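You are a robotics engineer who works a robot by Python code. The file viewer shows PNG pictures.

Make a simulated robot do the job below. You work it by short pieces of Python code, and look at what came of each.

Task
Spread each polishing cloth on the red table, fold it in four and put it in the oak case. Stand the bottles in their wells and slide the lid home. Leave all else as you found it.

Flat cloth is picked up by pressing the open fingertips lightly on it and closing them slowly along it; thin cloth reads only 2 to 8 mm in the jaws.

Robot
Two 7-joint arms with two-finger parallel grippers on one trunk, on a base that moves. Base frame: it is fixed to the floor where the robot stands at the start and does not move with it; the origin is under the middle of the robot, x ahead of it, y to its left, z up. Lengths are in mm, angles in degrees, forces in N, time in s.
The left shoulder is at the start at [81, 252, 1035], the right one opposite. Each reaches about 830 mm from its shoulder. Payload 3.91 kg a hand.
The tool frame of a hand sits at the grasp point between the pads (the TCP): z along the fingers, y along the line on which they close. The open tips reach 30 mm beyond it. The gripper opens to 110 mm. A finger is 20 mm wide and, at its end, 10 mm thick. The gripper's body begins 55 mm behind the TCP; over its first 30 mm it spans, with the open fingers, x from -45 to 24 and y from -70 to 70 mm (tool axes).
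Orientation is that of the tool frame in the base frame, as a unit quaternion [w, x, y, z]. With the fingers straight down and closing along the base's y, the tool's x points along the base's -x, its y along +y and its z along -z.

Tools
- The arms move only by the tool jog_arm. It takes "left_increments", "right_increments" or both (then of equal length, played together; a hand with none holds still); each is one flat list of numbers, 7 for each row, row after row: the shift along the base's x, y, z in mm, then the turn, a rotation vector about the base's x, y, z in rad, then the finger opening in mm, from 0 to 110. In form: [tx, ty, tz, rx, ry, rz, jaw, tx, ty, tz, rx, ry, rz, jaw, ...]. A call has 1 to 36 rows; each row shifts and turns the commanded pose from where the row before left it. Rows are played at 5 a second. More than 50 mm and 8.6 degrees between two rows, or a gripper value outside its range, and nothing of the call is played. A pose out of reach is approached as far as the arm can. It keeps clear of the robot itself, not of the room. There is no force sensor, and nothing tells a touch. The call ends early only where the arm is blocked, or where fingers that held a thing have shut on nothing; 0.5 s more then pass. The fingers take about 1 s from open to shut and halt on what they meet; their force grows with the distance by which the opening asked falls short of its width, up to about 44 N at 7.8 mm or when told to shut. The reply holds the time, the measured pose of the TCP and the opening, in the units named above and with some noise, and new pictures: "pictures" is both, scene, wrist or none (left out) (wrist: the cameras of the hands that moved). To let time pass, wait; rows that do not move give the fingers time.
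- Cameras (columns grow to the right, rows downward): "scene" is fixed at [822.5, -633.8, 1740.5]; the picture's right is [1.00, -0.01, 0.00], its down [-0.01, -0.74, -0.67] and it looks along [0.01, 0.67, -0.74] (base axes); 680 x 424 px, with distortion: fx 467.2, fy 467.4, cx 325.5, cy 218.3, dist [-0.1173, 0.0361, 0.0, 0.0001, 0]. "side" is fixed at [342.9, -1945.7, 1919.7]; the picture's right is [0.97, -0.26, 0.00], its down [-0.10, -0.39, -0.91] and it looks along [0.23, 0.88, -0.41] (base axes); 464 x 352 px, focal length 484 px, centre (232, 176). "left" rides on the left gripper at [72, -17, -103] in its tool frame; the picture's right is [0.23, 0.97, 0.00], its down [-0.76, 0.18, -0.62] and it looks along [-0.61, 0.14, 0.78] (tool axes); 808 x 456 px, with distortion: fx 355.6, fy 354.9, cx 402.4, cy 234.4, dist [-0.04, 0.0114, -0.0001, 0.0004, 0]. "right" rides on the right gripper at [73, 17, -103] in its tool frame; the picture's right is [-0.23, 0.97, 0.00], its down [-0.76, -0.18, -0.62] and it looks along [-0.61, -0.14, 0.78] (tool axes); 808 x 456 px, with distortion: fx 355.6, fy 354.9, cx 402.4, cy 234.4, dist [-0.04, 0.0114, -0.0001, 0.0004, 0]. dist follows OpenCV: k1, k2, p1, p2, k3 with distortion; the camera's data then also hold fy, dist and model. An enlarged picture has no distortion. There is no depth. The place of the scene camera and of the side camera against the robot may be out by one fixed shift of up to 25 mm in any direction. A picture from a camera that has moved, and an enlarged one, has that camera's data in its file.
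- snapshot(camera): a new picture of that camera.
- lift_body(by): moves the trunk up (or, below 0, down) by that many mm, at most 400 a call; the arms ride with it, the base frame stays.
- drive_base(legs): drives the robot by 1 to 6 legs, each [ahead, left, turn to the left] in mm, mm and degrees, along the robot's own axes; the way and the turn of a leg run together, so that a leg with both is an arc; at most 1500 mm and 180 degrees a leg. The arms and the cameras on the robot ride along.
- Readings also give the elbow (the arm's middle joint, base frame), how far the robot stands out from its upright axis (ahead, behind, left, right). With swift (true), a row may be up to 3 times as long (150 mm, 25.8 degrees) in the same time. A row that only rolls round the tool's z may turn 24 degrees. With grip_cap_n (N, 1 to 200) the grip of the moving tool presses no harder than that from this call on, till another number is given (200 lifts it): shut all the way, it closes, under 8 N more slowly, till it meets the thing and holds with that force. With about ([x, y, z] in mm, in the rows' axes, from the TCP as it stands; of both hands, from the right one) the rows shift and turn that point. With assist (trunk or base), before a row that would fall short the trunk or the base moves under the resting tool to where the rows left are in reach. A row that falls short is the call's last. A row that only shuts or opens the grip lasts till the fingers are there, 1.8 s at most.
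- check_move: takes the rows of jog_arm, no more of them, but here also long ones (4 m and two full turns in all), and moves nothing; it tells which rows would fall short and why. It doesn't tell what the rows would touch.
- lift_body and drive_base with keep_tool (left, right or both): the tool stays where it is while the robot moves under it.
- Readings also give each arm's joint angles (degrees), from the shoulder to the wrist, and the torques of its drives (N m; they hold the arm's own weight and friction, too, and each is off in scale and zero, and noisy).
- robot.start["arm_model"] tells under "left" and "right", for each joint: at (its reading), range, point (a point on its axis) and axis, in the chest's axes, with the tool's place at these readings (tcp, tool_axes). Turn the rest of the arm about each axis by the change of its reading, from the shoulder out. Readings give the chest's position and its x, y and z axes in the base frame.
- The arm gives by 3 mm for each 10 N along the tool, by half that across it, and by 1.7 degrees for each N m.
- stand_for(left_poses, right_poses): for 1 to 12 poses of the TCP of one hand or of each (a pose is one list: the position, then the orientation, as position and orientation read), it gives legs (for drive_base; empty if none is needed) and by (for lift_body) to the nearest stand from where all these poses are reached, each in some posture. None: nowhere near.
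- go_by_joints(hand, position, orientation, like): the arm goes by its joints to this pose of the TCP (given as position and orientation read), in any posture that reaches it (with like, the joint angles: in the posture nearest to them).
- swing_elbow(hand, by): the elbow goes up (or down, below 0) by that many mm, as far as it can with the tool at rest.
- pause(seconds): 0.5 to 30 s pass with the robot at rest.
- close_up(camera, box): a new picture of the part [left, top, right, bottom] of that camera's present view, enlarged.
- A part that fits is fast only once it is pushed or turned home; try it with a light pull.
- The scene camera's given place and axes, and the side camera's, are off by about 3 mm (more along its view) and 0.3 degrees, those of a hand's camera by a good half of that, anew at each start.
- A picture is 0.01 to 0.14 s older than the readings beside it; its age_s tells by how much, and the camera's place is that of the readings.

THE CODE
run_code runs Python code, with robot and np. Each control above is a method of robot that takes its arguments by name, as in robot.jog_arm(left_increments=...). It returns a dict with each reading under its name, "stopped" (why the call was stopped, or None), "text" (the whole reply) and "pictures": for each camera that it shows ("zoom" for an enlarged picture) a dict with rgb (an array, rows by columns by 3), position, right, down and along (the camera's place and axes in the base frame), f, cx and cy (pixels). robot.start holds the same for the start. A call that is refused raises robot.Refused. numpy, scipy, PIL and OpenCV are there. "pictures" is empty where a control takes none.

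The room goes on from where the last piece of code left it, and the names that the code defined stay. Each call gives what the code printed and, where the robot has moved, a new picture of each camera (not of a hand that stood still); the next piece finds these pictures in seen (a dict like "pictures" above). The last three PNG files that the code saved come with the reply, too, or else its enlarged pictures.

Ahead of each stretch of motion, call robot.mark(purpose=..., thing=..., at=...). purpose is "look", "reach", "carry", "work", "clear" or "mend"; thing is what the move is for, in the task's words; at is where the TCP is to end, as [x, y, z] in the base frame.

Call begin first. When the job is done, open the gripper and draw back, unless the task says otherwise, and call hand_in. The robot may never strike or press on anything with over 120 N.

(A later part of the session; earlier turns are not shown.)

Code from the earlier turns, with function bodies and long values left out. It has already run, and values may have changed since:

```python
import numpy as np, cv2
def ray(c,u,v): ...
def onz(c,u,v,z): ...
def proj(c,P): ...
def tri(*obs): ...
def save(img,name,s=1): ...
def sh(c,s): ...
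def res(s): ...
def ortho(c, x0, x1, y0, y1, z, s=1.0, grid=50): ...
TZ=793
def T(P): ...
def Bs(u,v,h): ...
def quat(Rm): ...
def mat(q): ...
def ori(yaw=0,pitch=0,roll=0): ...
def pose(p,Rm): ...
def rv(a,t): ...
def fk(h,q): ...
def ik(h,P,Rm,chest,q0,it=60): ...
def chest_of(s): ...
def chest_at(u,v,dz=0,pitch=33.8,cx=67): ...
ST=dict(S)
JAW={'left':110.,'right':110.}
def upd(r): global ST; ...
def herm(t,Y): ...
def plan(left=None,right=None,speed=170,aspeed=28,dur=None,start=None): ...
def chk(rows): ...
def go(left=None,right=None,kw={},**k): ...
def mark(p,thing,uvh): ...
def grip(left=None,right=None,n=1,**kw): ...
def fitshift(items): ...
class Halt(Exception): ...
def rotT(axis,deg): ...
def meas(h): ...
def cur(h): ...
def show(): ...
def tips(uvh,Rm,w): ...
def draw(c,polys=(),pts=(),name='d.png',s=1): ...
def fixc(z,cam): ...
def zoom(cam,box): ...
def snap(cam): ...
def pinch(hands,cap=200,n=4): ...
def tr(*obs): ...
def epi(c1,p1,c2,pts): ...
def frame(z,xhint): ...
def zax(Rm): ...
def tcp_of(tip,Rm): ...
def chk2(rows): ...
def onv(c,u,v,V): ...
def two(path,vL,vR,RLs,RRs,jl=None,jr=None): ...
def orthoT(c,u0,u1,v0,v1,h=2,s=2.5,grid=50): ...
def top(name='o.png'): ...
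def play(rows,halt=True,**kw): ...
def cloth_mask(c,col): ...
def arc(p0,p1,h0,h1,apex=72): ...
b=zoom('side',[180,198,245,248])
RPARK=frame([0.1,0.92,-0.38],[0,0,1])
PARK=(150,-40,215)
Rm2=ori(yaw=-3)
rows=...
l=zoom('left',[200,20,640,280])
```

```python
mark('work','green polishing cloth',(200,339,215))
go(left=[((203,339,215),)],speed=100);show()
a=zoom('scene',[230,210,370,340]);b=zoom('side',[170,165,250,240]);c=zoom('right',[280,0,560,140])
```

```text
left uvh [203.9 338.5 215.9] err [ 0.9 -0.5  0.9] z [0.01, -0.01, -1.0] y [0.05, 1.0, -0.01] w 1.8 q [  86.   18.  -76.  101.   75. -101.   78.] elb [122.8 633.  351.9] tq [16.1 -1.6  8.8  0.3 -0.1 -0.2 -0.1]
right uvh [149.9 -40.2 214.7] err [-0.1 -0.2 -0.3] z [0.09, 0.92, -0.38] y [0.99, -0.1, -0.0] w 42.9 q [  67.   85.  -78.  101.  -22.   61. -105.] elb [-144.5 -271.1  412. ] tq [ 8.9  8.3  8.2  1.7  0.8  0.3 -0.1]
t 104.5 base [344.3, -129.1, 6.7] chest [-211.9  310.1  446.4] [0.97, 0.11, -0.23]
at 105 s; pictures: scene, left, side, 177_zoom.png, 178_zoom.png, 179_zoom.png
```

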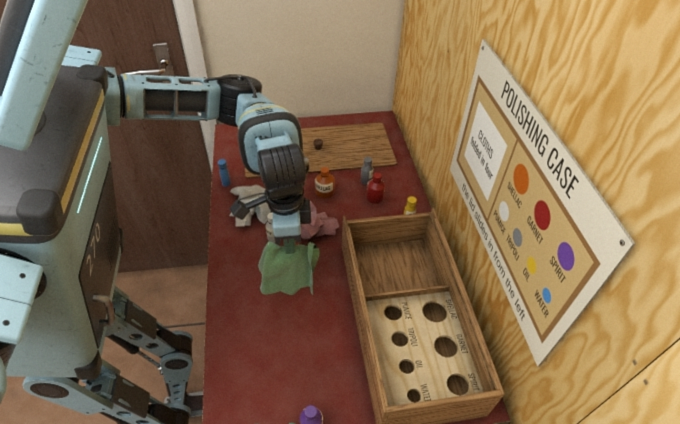

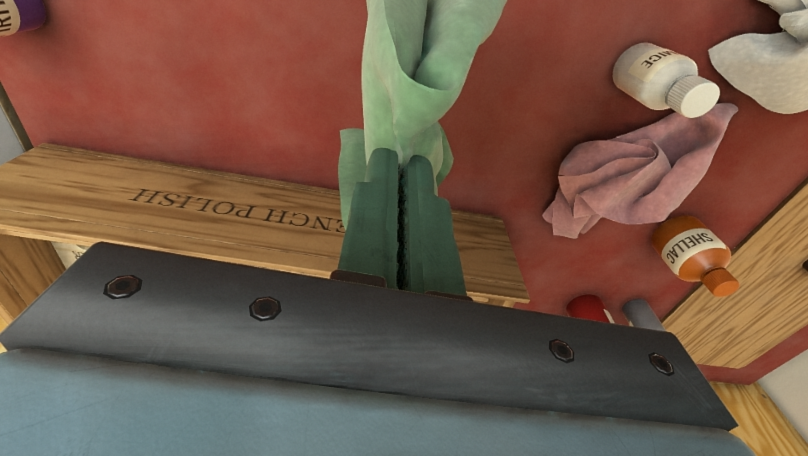

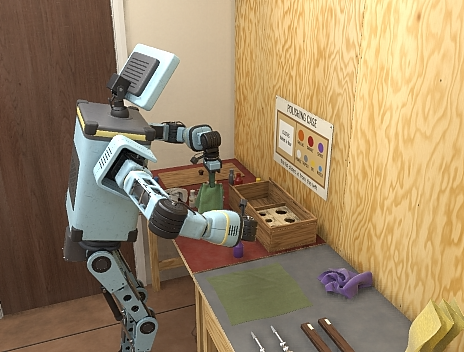

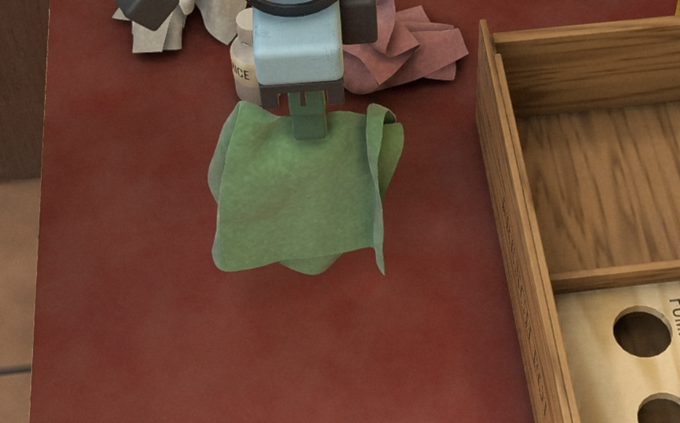

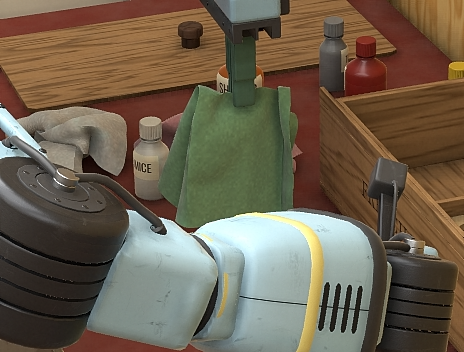

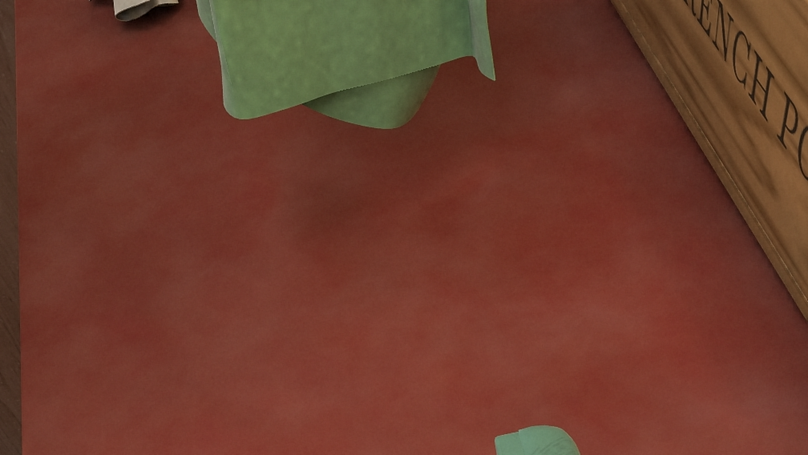

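```python
a=zoom('scene',[245,228,335,305]);l=zoom('left',[290,0,560,220]);b=zoom('side',[188,176,232,216]);c=zoom('right',[320,0,480,70])
save(np.hstack([a['rgb'],cv2.resize(b['rgb'],(558,423))]),'a.png',1.2);save(l['rgb'],'l.png');save(c['rgb'],'c.png')
```

```text
at 105 s; pictures: a.png, l.png, c.png
```

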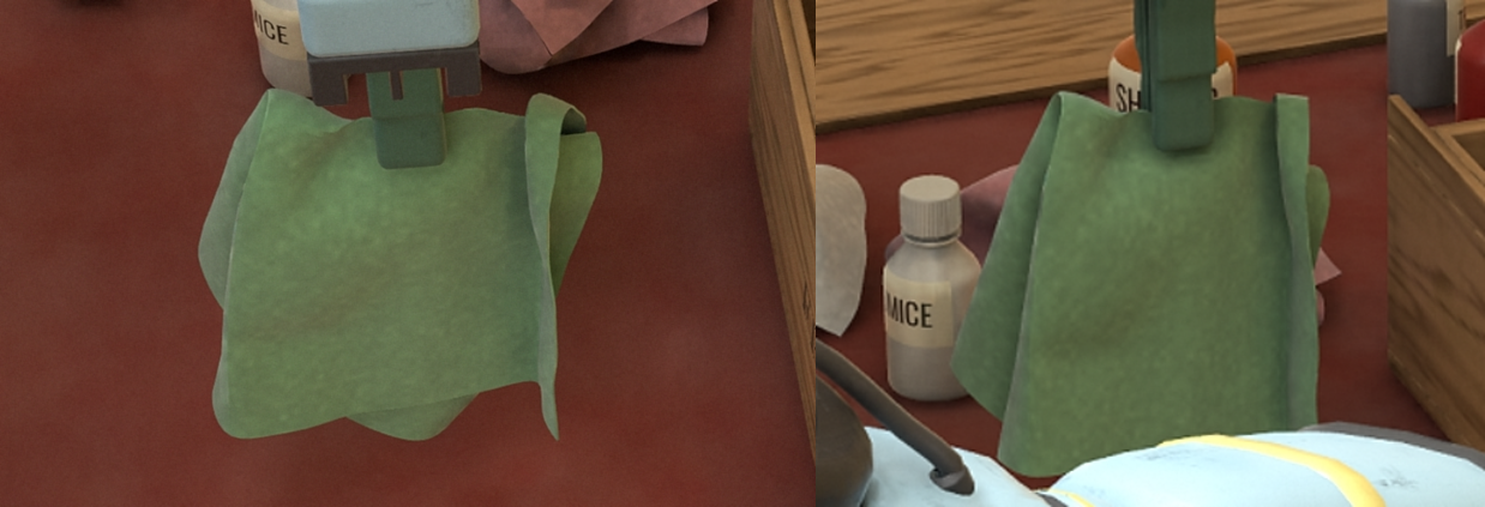

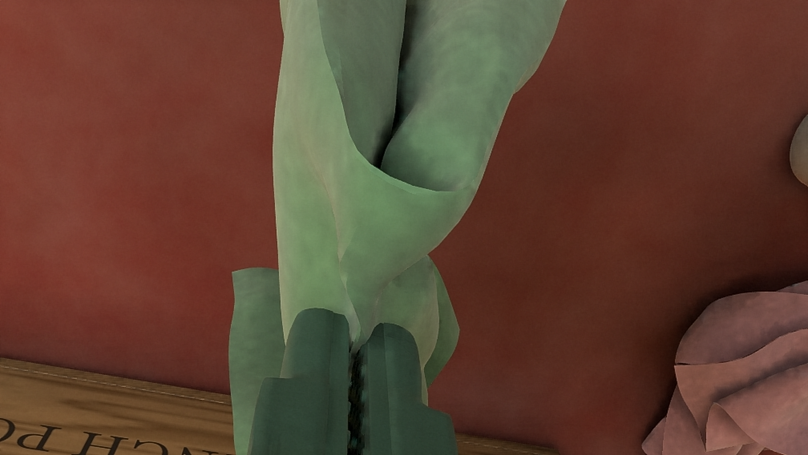

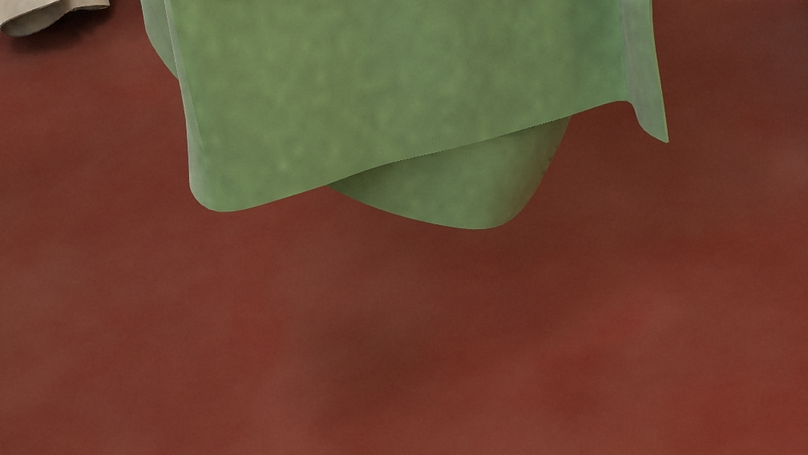

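```python
Rt=ori(yaw=87,roll=-28)
Rs=frame([0,0.95,-0.3],[0,0,1])
mark('mend','green polishing cloth',(210,290,270))
rows=plan(left=[(tcp_of((210,345,235),Rt),Rt)],right=[((205,185,295),Rs,60)],aspeed=33)
if chk2(rows):
    play(rows);show()
    a=zoom('scene',[230,190,350,310]);b=zoom('side',[175,155,245,225]);c=zoom('right',[230,0,580,260]);
```

```text
17 every row is in reach
left uvh [209.8 358.8 260.9] err [-0.2 -0.3 -0.6] z [-0.0, -0.47, -0.88] y [-1.0, 0.05, -0.02] w 1.8 q [ 74.  29. -55. 110.  80. -89. 158.] elb [ 81.7 699.9 306. ] tq [15.2 -0.   8.1  1.6  0.1  0.3 -0. ]
right uvh [204.8 185.4 295.1] err [-0.2  0.4  0.1] z [0.0, 0.95, -0.3] y [1.0, -0.0, -0.0] w 61.1 q [ 84.  60. -82. 111. -35.  40. -75.] elb [ -11.  -214.8  382.1] tq [13.3  3.4  9.1  2.6  0.6 -0.2 -0.2]
t 109.3 base [344.3, -129.1, 6.7] chest [-211.8  310.1  446.3] [0.97, 0.11, -0.23]
at 110 s; pictures: scene, right, left, side, 187_zoom.png, 188_zoom.png, 189_zoom.png
```

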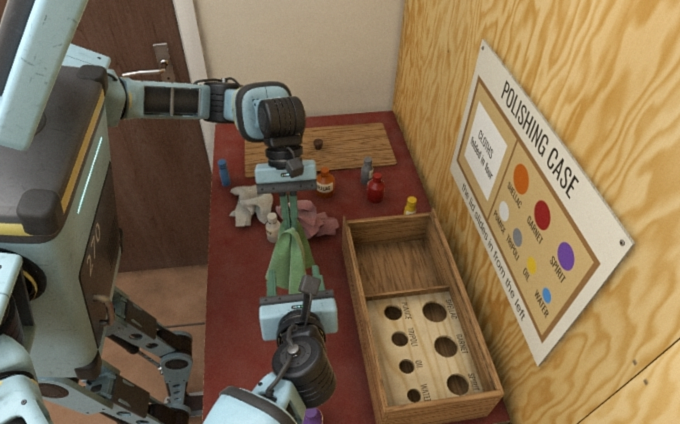

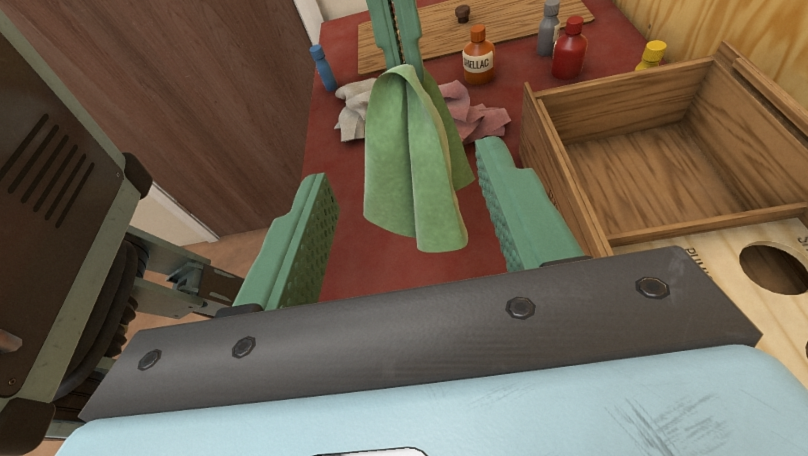

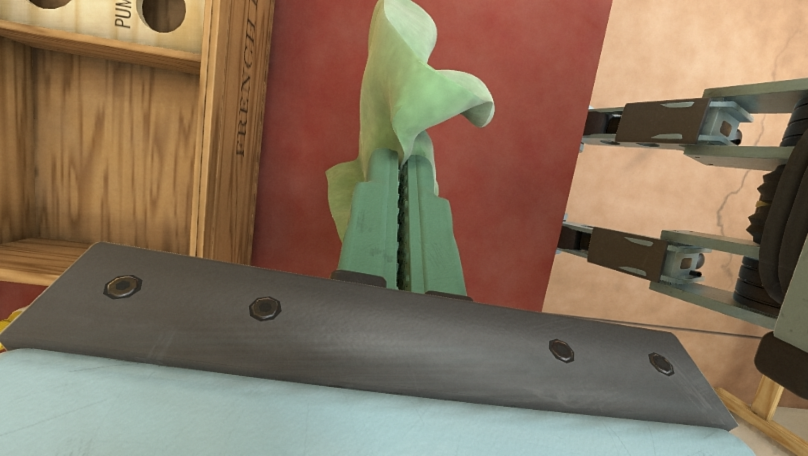

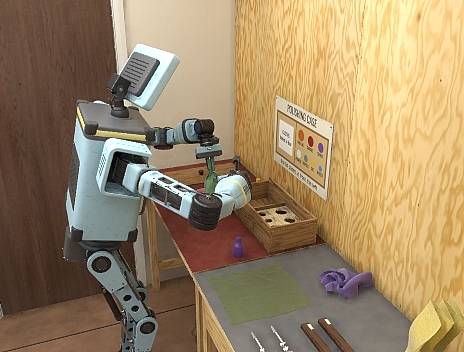

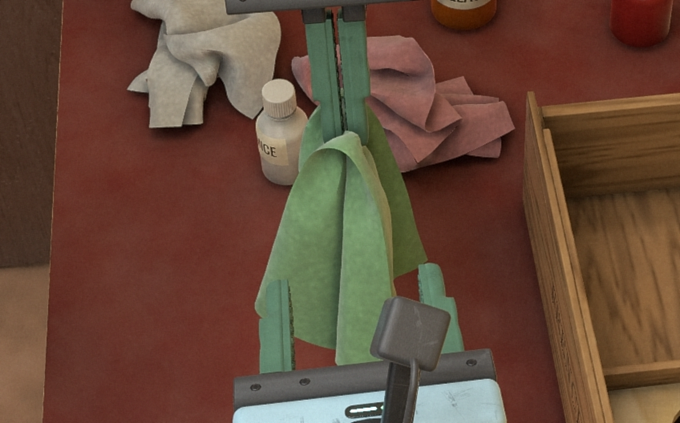

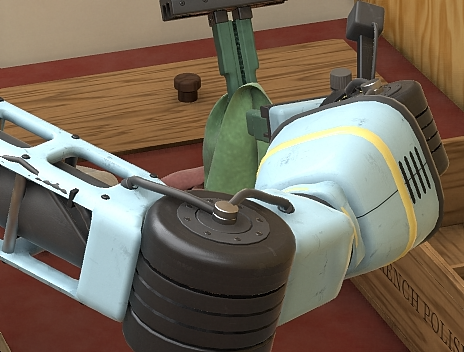

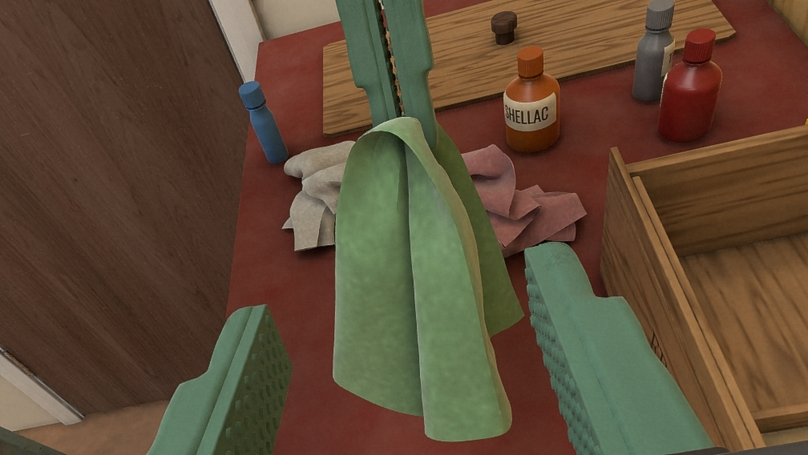

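```python
print(tr((a,427,263),(c,524,316)))
mark('mend','green polishing cloth',(105,335,50))
Rt0=ori(yaw=80,roll=-8);Rt1=ori(yaw=80,roll=-5,pitch=15)
rows=plan(left=[(tcp_of((232,335,160),Rt0),Rt0),(tcp_of((175,335,85),Rt0),Rt0),(tcp_of((110,335,22),Rt1),Rt1)],
          right=[((190,100,280),),((170,30,260),),((160,0,250),RPARK,44)],speed=110)
if chk2(rows):
    play(rows)
    p=T(cur('left')[0])
    go(left=[(p+[-8,0,5],None,40),(p+[0,15,70],None,40),((170,420,170),ori(yaw=60,roll=-10),40)],dur=[0.6,0.5,0.5]);show()
    a=top();l=snap('left')
```

```text
[249.5 311.7 160.7] [2.0, 2.0]
[249.5 311.7 160.7]
13 every row is in reach
left uvh [170.6 419.5 170.1] err [ 0.6 -0.5  0.1] z [0.0, -0.17, -0.99] y [-0.87, 0.49, -0.09] w 39.0 q [  62.   32.  -56.  117.   64. -102.  130.] elb [ 41.  713.6 257. ] tq [13.1  1.4  7.4  1.9 -0.1  0.1 -0.1]
right uvh [160.3   0.4 249.8] err [ 0.3  0.4 -0.2] z [0.1, 0.92, -0.38] y [0.99, -0.11, -0.0] w 43.9 q [ 71.  84. -76. 108. -25.  56. -95.] elb [-137.4 -270.2  413.1] tq [ 9.1  7.   8.7  2.   0.8  0.2 -0.1]
t 115.2 base [344.3, -129.1, 6.7] chest [-212.2  310.   446.8] [0.97, 0.11, -0.23]
at 115 s; pictures: scene, right, left, side, o.png
```

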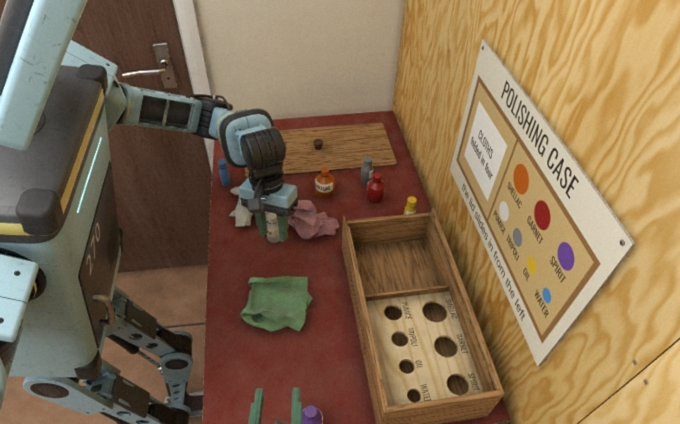

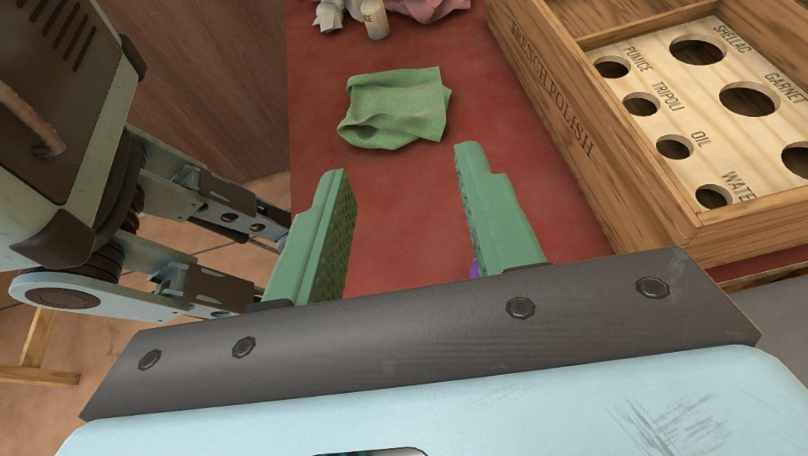

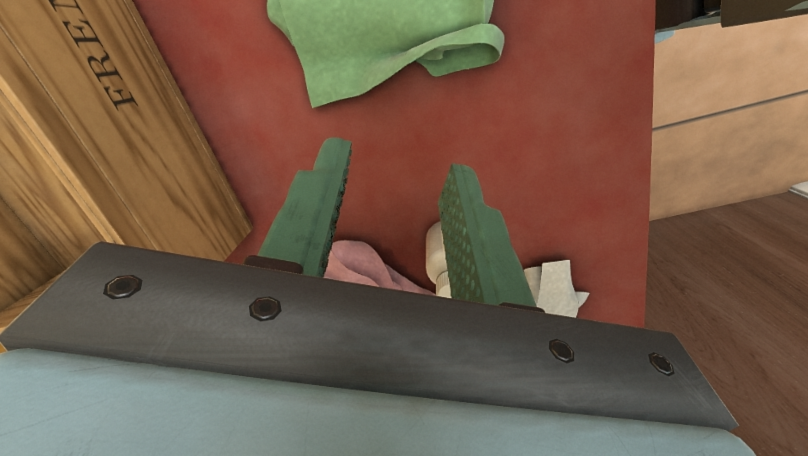

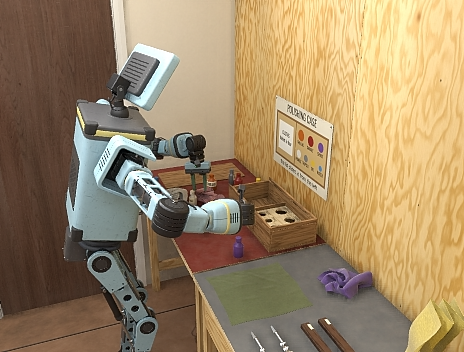

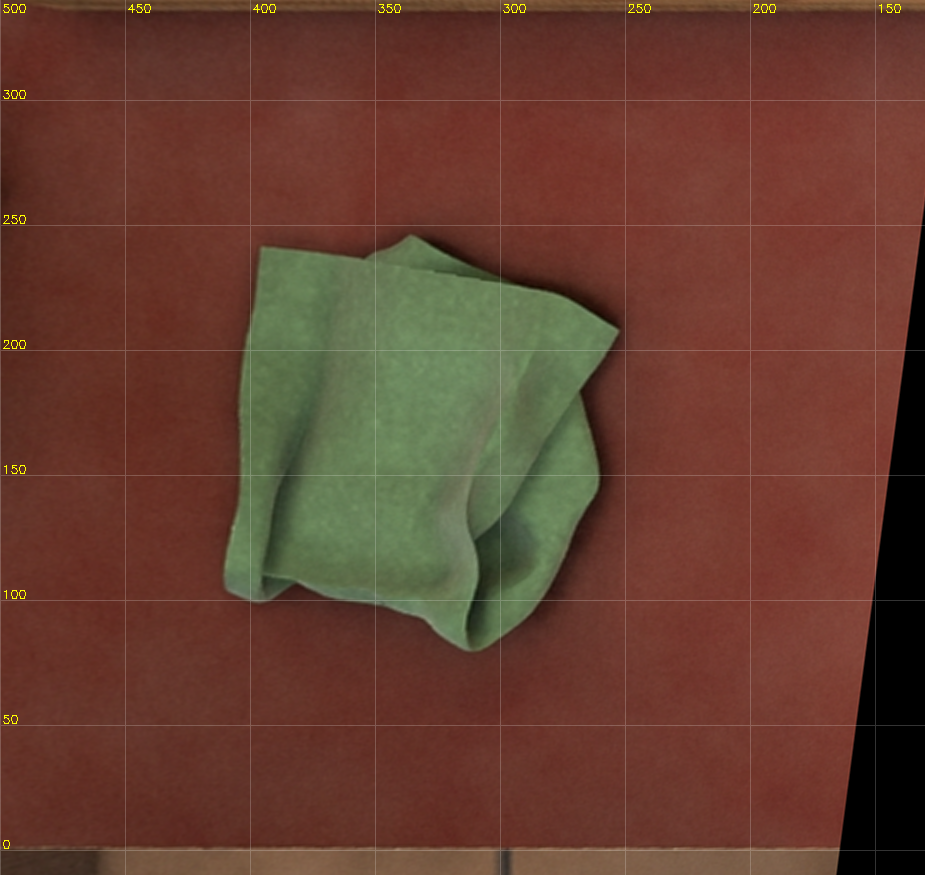

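```python
cB=T(onz(l,312,108,TZ+6));print(cB)
d=np.array([-0.78,-0.63,0]);pc=cB+d*30;pc[2]=0;print(pc)
Rp=ori(yaw=-51)
mark('mend','green polishing cloth',pc+[0,0,33])
rows=plan(left=[(pc+[0,0,75],Rp,32)],aspeed=38)
if chk2(rows):
    play(rows);show()
    l=zoom('left',[270,30,540,230]);draw(l,tips(pc+[0,0,36],Rp,32),name='d1.png')
```

```text
[240.4 389.2   6. ]
[217.  370.3   0. ]
20 every row is in reach
left uvh [216.5 370.5  73.6] err [-0.5  0.2 -1.4] z [-0.0, -0.01, -1.0] y [0.78, 0.63, -0.01] w 33.0 q [ 73.  21. -81.  93.  62. -89.  20.] elb [ 89.  651.2 282.8] tq [16.  -1.1  8.3  1.6  0.  -0.2 -0. ]
right uvh [160.3   0.3 249.9] err [ 0.3  0.3 -0.1] z [0.1, 0.92, -0.38] y [0.99, -0.11, -0.0] w 43.9 q [ 71.  84. -76. 108. -25.  56. -95.] elb [-137.4 -270.2  413.1] tq [ 8.9  6.9  8.6  2.1  0.8  0.2 -0.1]
t 119.6 base [344.3, -129.1, 6.7] chest [-211.9  310.   446.4] [0.97, 0.11, -0.23]
at 120 s; pictures: scene, left, side, d1.png
```

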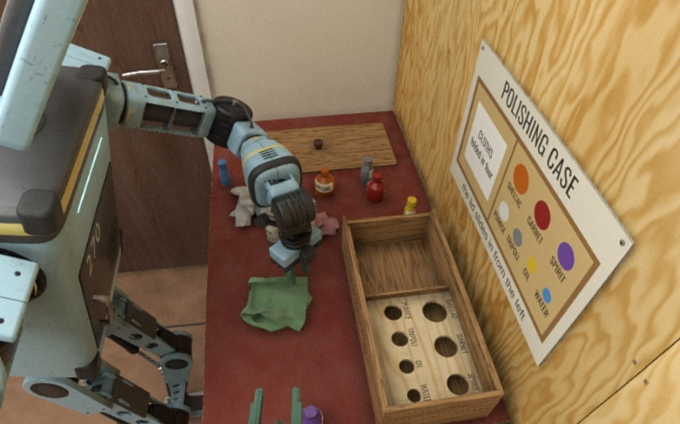

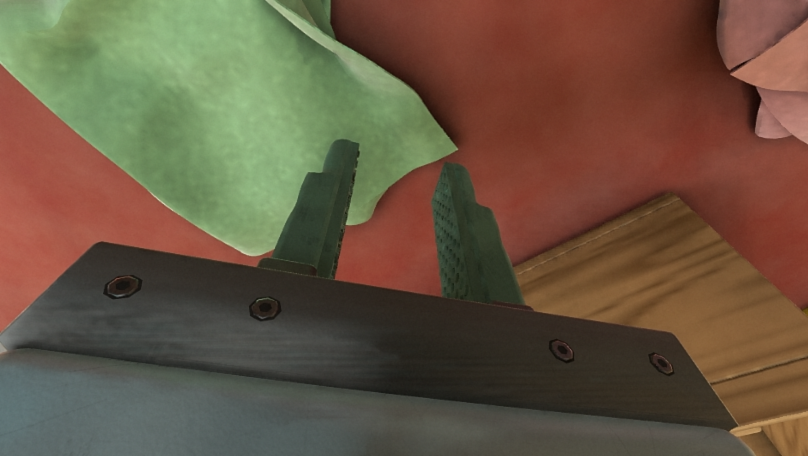

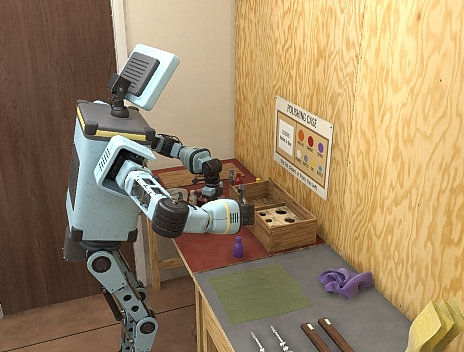

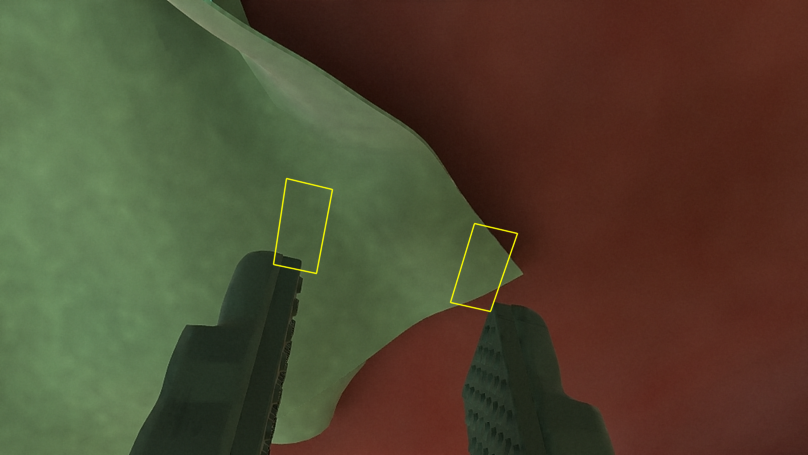

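```python
def pinch(hands,n=None,cap=200,rate=35):
    w=max(JAW[h] for h in hands);n=n or max(2,int(np.ceil((w-13)/(rate*0.2))))
    rows={h:np.array([[0,0,0.1*(-1)**i,0,0,0,j] for i,j in enumerate(np.linspace(JAW[h],13,n+1)[1:])]+[[0,0,0,0,0,0,0]],float) for h in hands}
    return play(rows,grip_cap_n=cap)
go(left=[(pc+[0,0,50],),(pc+[0,0,33],)],speed=[70,25])
pinch(['left']);show()
l=zoom('left',[270,60,540,260]);save(l['rgb'],'l.png')
Rh=ori(yaw=-5,roll=-20,pitch=10)
rows=plan(left=[((205,360,170),ori(yaw=-40,roll=-5)),((185,375,430),Rh)],speed=150)
if ST['left_gripper_width']>1 and chk2(rows):
    mark('mend','green polishing cloth',(185,375,430))
    play(rows);upd(robot.pause(seconds=1.0));show()
    a=zoom('scene',[200,140,370,310]);b=zoom('side',[165,125,245,215]);save(np.hstack([a['rgb'],cv2.resize(b['rgb'],(558,423))]),'a.png',1.2)
```

```text
left uvh [217.6 369.8  35.4] err [ 0.6 -0.5  2.3] z [-0.01, -0.01, -1.0] y [0.77, 0.63, -0.01] w 0.0 q [ 70.  20. -82.  88.  59. -85.  18.] elb [ 82.1 644.2 267.1] tq [14.1 -0.1  6.6  1.3 -0.2 -0.3 -0. ]
right uvh [160.1   0.4 249.9] err [ 0.1  0.4 -0.1] z [0.1, 0.92, -0.38] y [0.99, -0.11, -0.0] w 43.9 q [ 71.  84. -76. 108. -25.  56. -95.] elb [-137.4 -270.2  413.1] tq [ 9.1  7.2  8.6  2.   0.8  0.1 -0.2]
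t 123.0 base [344.3, -129.1, 6.7] chest [-212.2  309.9  446.4] [0.97, 0.11, -0.23]
at 123 s; pictures: scene, left, side, l.png
```

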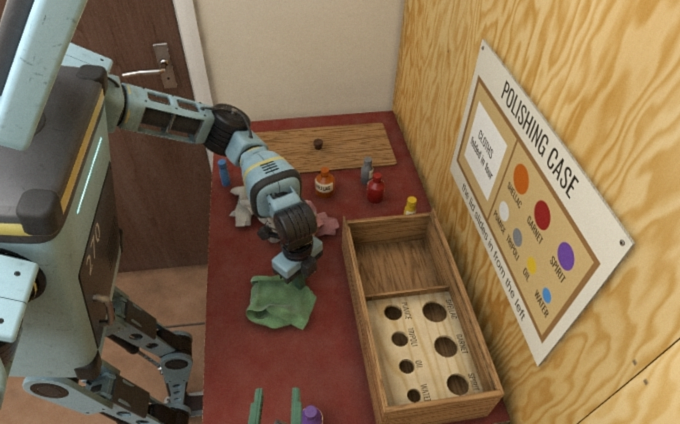

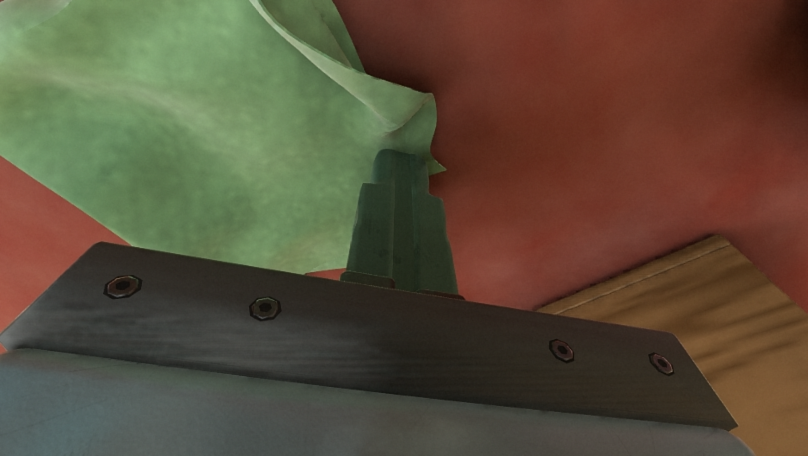

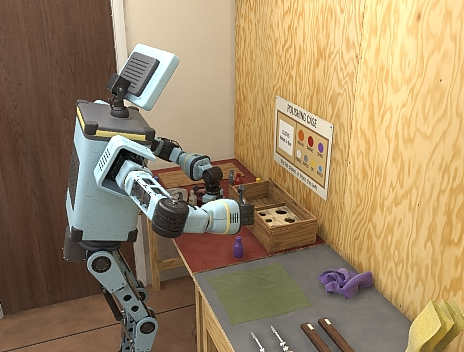

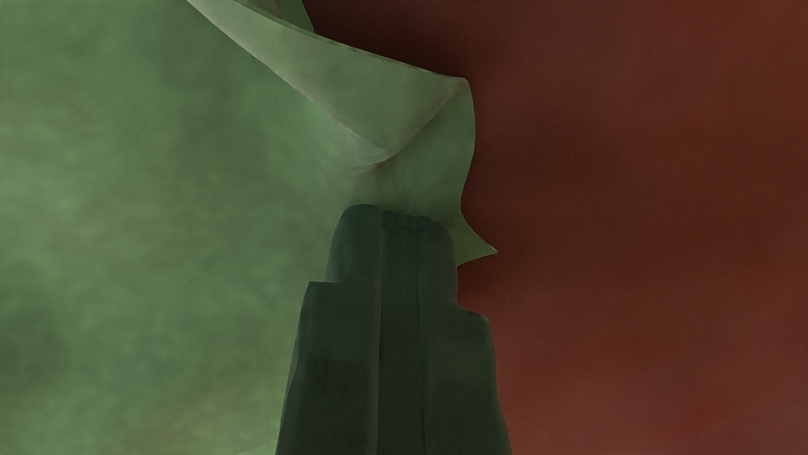

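```python
tipc=T(onz(l,497,251,TZ+6));print(tipc)
pc=tipc+d*36;pc[2]=0;p=T(meas('left')[0])
go(left=[(p+[0,0,14],None,20),(pc+[0,0,50],None,40),(pc+[0,0,31.5],None,40)],dur=[0.4,0.6,0.8]);show()
l=zoom('left',[270,60,540,260]);save(l['rgb'],'l0.png')
pinch(['left'],rate=20);show()
l=zoom('left',[270,60,540,260]);save(l['rgb'],'l.png')
```

```text
[228.1 386.9   6. ]
left uvh [200.5 364.1  36.1] err [ 0.5 -0.   4.6] z [-0.0, -0.0, -1.0] y [0.78, 0.63, -0.01] w 40.3 q [ 70.  20. -84.  92.  59. -85.  21.] elb [ 81.1 645.2 266.1] tq [10.9 -1.7  5.1  0.1 -0.3  0.3 -0. ]
right uvh [159.9   0.6 249.8] err [-0.1  0.6 -0.2] z [0.1, 0.92, -0.38] y [0.99, -0.11, -0.0] w 43.9 q [ 71.  84. -76. 108. -25.  56. -95.] elb [-137.4 -270.2  413.1] tq [ 8.7  6.6  8.5  1.7  0.8  0.2 -0.1]
t 125.3 base [344.3, -129.1, 6.7] chest [-212.4  310.3  446.4] [0.97, 0.11, -0.23]
left uvh [199.8 362.9  36.3] err [-0.2 -1.3  4.7] z [-0.01, -0.01, -1.0] y [0.78, 0.63, -0.01] w 0.0 q [ 70.  20. -84.  92.  59. -85.  20.] elb [ 81.1 645.2 266.1] tq [12.7  0.2  5.  -0.3 -0.6 -0.3 -0. ]
right uvh [159.7   0.3 250. ] err [-0.3  0.3  0. ] z [0.1, 0.92, -0.38] y [0.99, -0.11, -0.0] w 43.9 q [ 71.  84. -76. 108. -25.  56. -95.] elb [-137.4 -270.2  413.1] tq [ 8.9  6.8  8.6  1.8  0.8  0.2 -0.1]
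t 128.9 base [344.3, -129.1, 6.7] chest [-212.6  309.9  446.6] [0.97, 0.11, -0.23]
at 129 s; pictures: scene, left, side, l0.png, l.png
```

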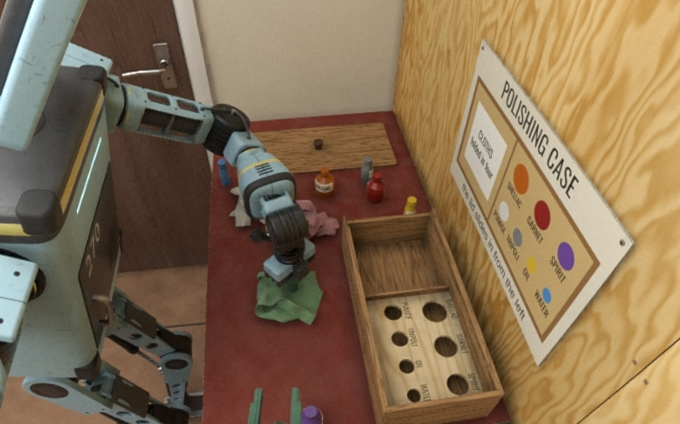

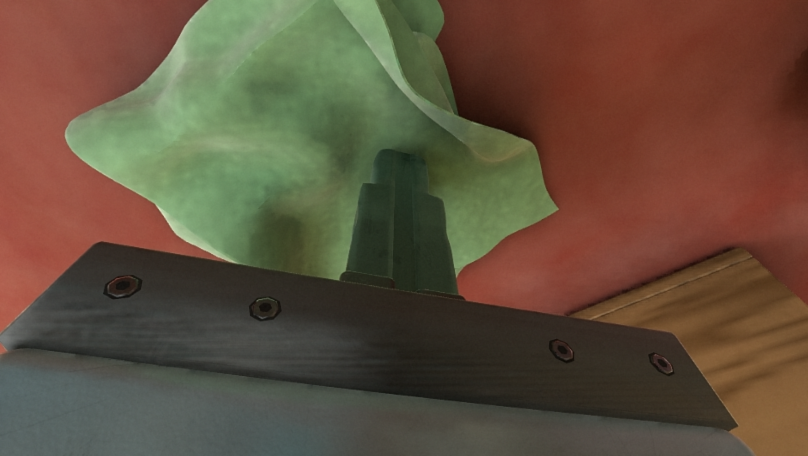

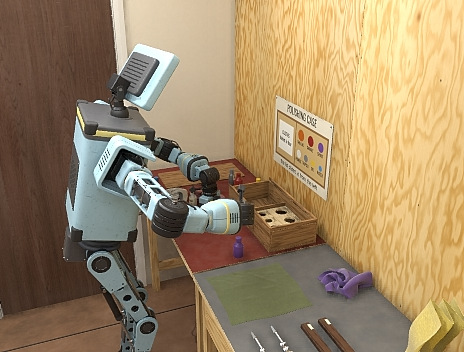

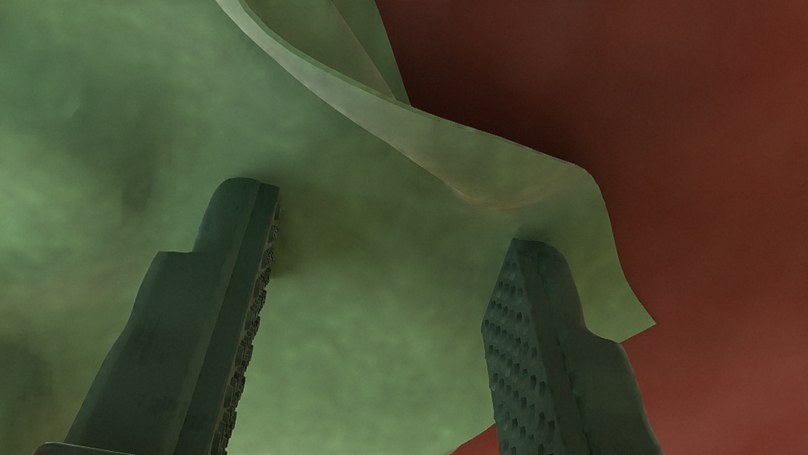

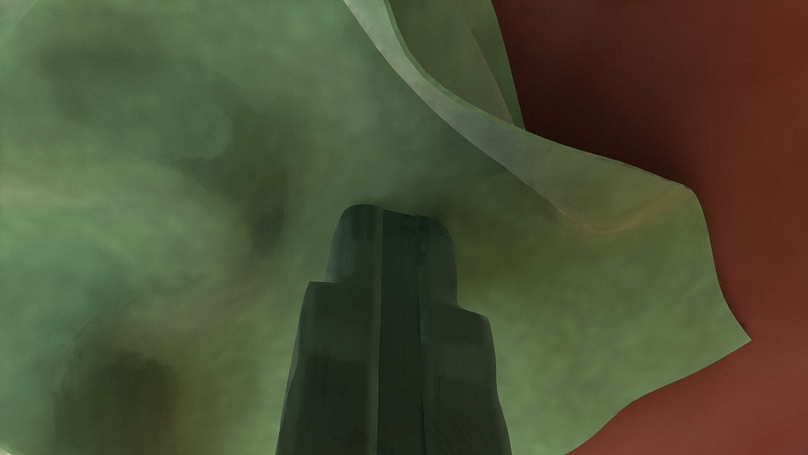

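```python
l=zoom('left',[330,0,620,240]);a=zoom('scene',[245,245,340,330]);b=zoom('side',[185,200,230,235])
save(l['rgb'],'l.png');save(a['rgb'],'a.png');save(b['rgb'],'b.png',1.5)
```

```text
at 129 s; pictures: l.png, a.png, b.png
```

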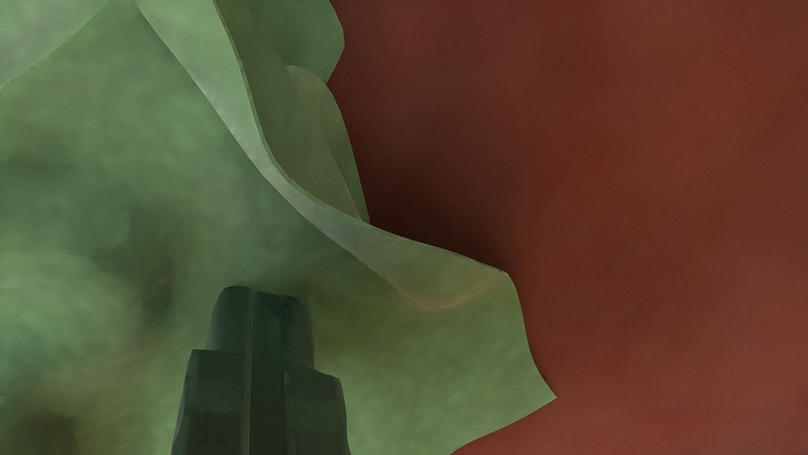

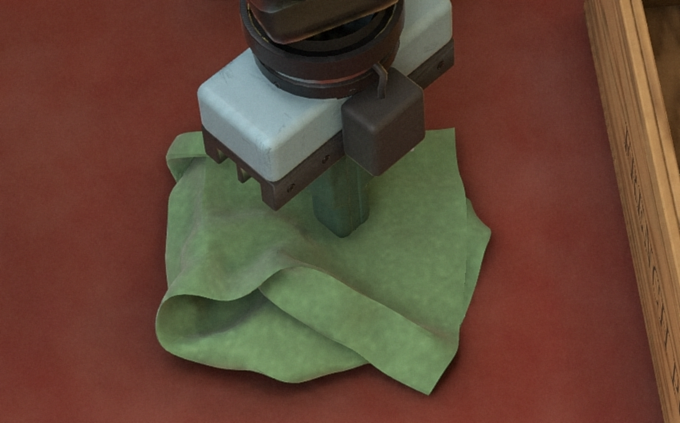

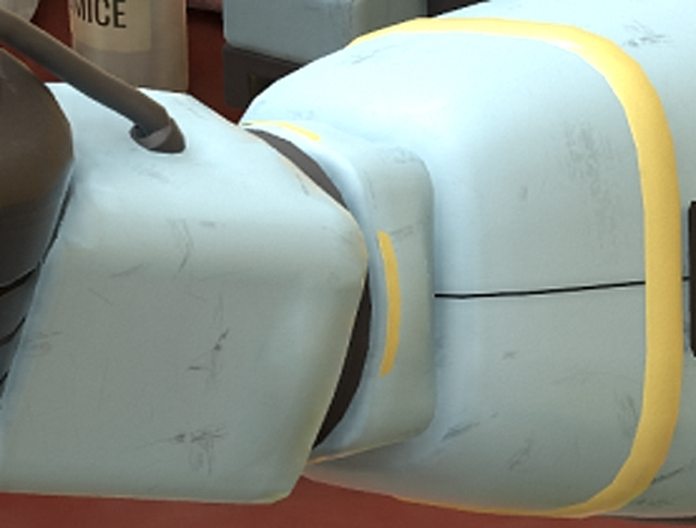

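```python
cB=tr((l,557,397),(a,455,128));print(T(onz(l,557,397,TZ+6)),T(onz(l,452,453,TZ+6)),T(onz(l,370,222,TZ+6)),T(onz(l,510,273,TZ+12)),T(onz(a,468,198,TZ+2)))
cB=T(onz(l,557,397,TZ+6));pc=cB+[-29,-13,0];pc[2]=0
Rp=ori(yaw=-88);p=T(meas('left')[0])
go(left=[(p+[0,0,16],None,14),(pc+[0,0,62],Rp,34)],dur=[0.4,0.6],aspeed=36);show()
l=zoom('left',[250,30,560,250]);draw(l,tips(pc+[0,0,36],Rp,34),name='d1.png')
```

```text
[262.5 409.3   1.8] [0.1, 0.1]
[259.  409.4   6. ] [259.3 380.6   6. ] [194.4 396.3   6. ] [218.6 414.   12. ] [263.9 367.5   2. ]
left uvh [230.3 396.4  62.5] err [0.3 0.  0.5] z [0.0, 0.0, -1.0] y [1.0, 0.04, 0.0] w 34.1 q [ 77.  24. -87.  91.  65. -83. -20.] elb [ 93.1 668.  301.9] tq [16.7 -0.4  8.6  1.2 -0.1 -0.2 -0. ]
right uvh [160.1   0.5 250. ] err [0.1 0.5 0. ] z [0.1, 0.92, -0.38] y [0.99, -0.11, -0.0] w 43.9 q [ 71.  84. -76. 108. -25.  56. -95.] elb [-137.4 -270.2  413.1] tq [ 9.3  7.4  8.7  2.1  0.8  0.2 -0.1]
t 131.3 base [344.3, -129.1, 6.7] chest [-212.2  310.   447.1] [0.97, 0.11, -0.23]
at 131 s; pictures: scene, left, side, d1.png
```

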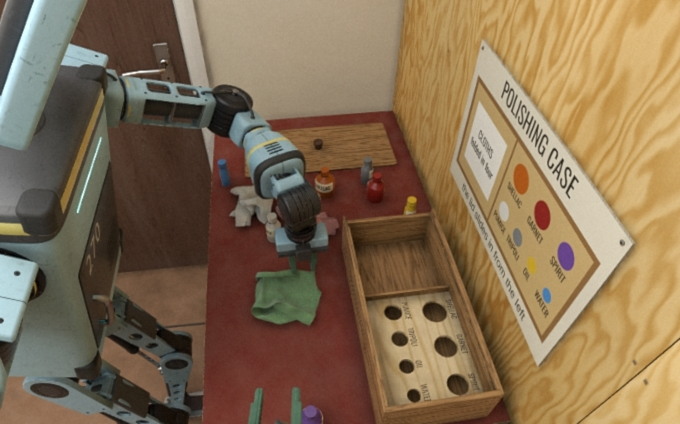

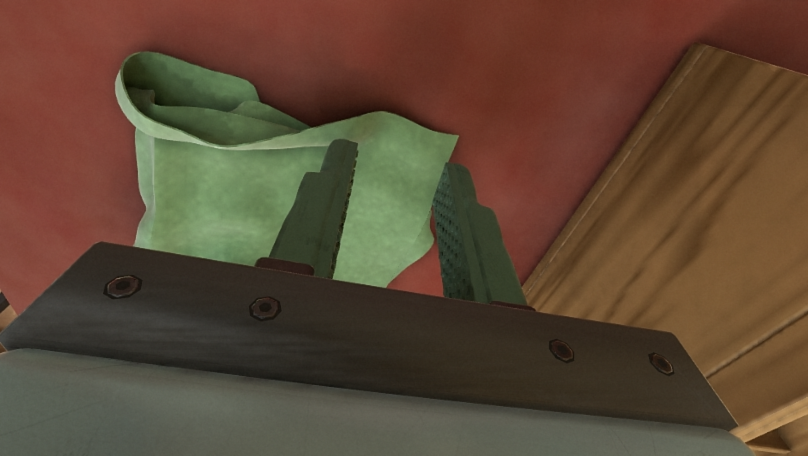

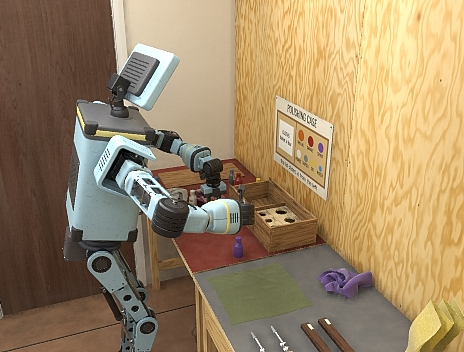

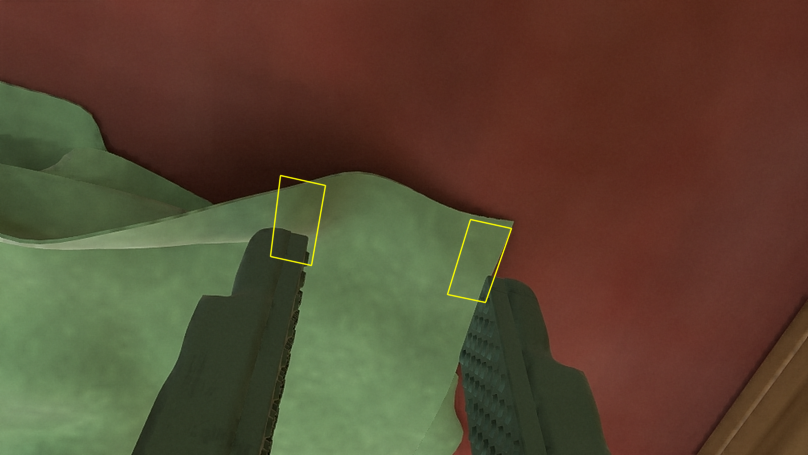

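```python
pc=pc+[1,0,0]
go(left=[(pc+[0,0,46],None,32),(pc+[0,0,32],None,32)],speed=[50,25]);show()
pinch(['left'],rate=20);show()
l=zoom('left',[270,60,540,260]);save(l['rgb'],'l.png')
Rh=ori(yaw=-45,roll=-20,pitch=10)
rows=plan(left=[((212,375,170),ori(yaw=-75,roll=-5)),((185,375,440),Rh)],speed=150)
if ST['left_gripper_width']>1 and chk2(rows):
    mark('mend','green polishing cloth',(185,375,440))
    play(rows);show()
    a=zoom('scene',[200,130,370,300]);b=zoom('side',[165,120,245,210]);save(np.hstack([a['rgb'],cv2.resize(b['rgb'],(558,423))]),'a.png',1.2)
```

```text
left uvh [231.  395.5  35.2] err [-0.  -0.9  3.2] z [0.0, 0.0, -1.0] y [1.0, 0.04, 0.0] w 30.9 q [ 74.  23. -88.  88.  64. -80. -21.] elb [ 88.  661.6 289. ] tq [13.8  0.   6.8  0.3 -0.1 -0.  -0.1]
right uvh [159.6   0.4 250. ] err [-0.4  0.4  0. ] z [0.1, 0.92, -0.38] y [0.99, -0.11, -0.0] w 43.9 q [ 71.  84. -76. 108. -25.  56. -95.] elb [-137.4 -270.2  413.1] tq [ 8.5  6.4  8.6  1.8  0.8  0.2 -0.1]
t 132.6 base [344.3, -129.1, 6.7] chest [-212.7  310.1  447.3] [0.97, 0.11, -0.23]
left uvh [231.4 395.1  35.1] err [ 0.4 -1.3  3. ] z [-0.0, -0.01, -1.0] y [1.0, 0.04, -0.0] w 1.8 q [ 74.  23. -87.  88.  64. -80. -21.] elb [ 88.  661.6 289. ] tq [13.8 -0.4  6.3  0.7 -0.3 -0.1 -0. ]
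right uvh [159.7   0.4 250.1] err [-0.3  0.4  0.1] z [0.1, 0.92, -0.38] y [0.99, -0.11, -0.0] w 43.9 q [ 71.  84. -76. 108. -25.  56. -95.] elb [-137.4 -270.2  413.1] tq [ 9.1  7.2  8.6  1.8  0.8  0.2 -0.1]
t 135.4 base [344.3, -129.1, 6.7] chest [-212.5  310.   447.2] [0.97, 0.11, -0.23]
14 every row is in reach
left uvh [184.8 375.  438.9] err [-0.2  0.  -1.1] z [0.17, -0.34, -0.93] y [0.72, 0.69, -0.12] w 1.8 q [ 102.   29.  -57.  113.   94. -100.   40.] elb [113.  699.8 454.9] tq [15.6 -0.1  8.3 -2.1 -0.2  0.2 -0.1]
right uvh [160.    0.6 249.7] err [ 0.   0.6 -0.3] z [0.1, 0.92, -0.38] y [0.99, -0.11, -0.0] w 43.9 q [ 71.  84. -76. 108. -25.  56. -95.] elb [-137.4 -270.2  413.1] tq [ 9.3  7.3  8.9  2.3  0.8  0.1 -0.1]
t 138.7 base [344.3, -129.1, 6.7] chest [-212.4  310.1  447.5] [0.97, 0.11, -0.23]
at 139 s; pictures: scene, left, side, l.png, a.png
```

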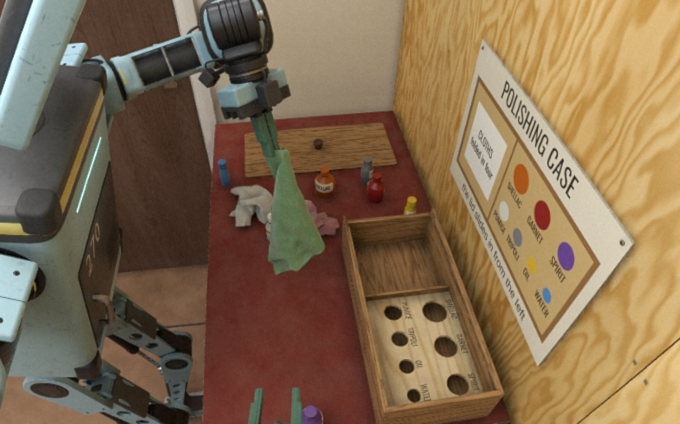

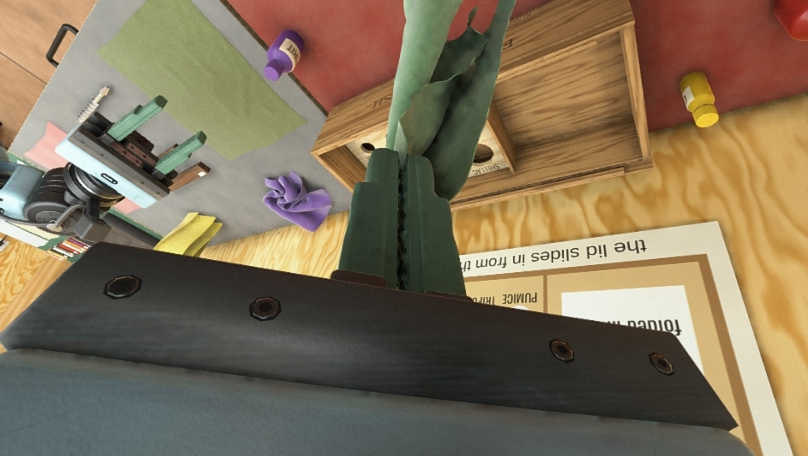

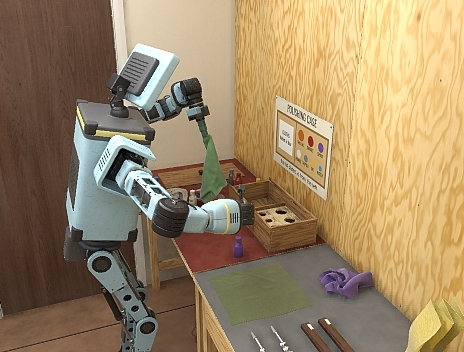

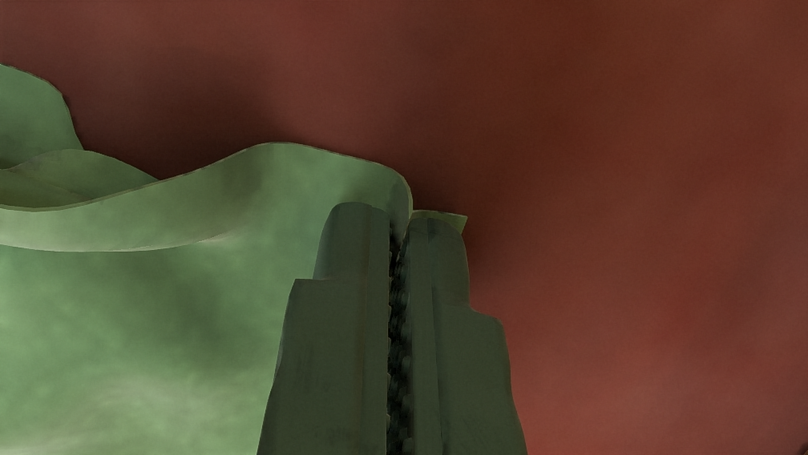

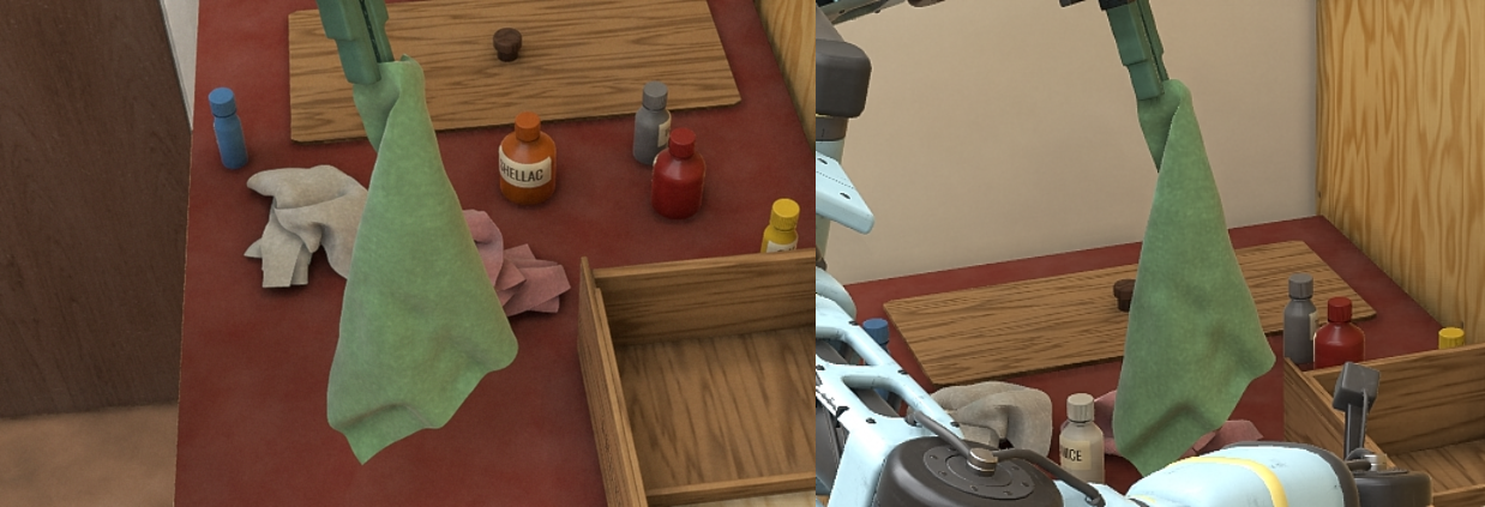

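```python
l=zoom('left',[330,0,560,215]);save(l['rgb'],'l.png',1.4)
a=zoom('scene',[235,140,345,280]);save(a['rgb'],'a.png',1.6)
c=snap('right')
```

```text
at 142 s; pictures: l.png, a.png
```

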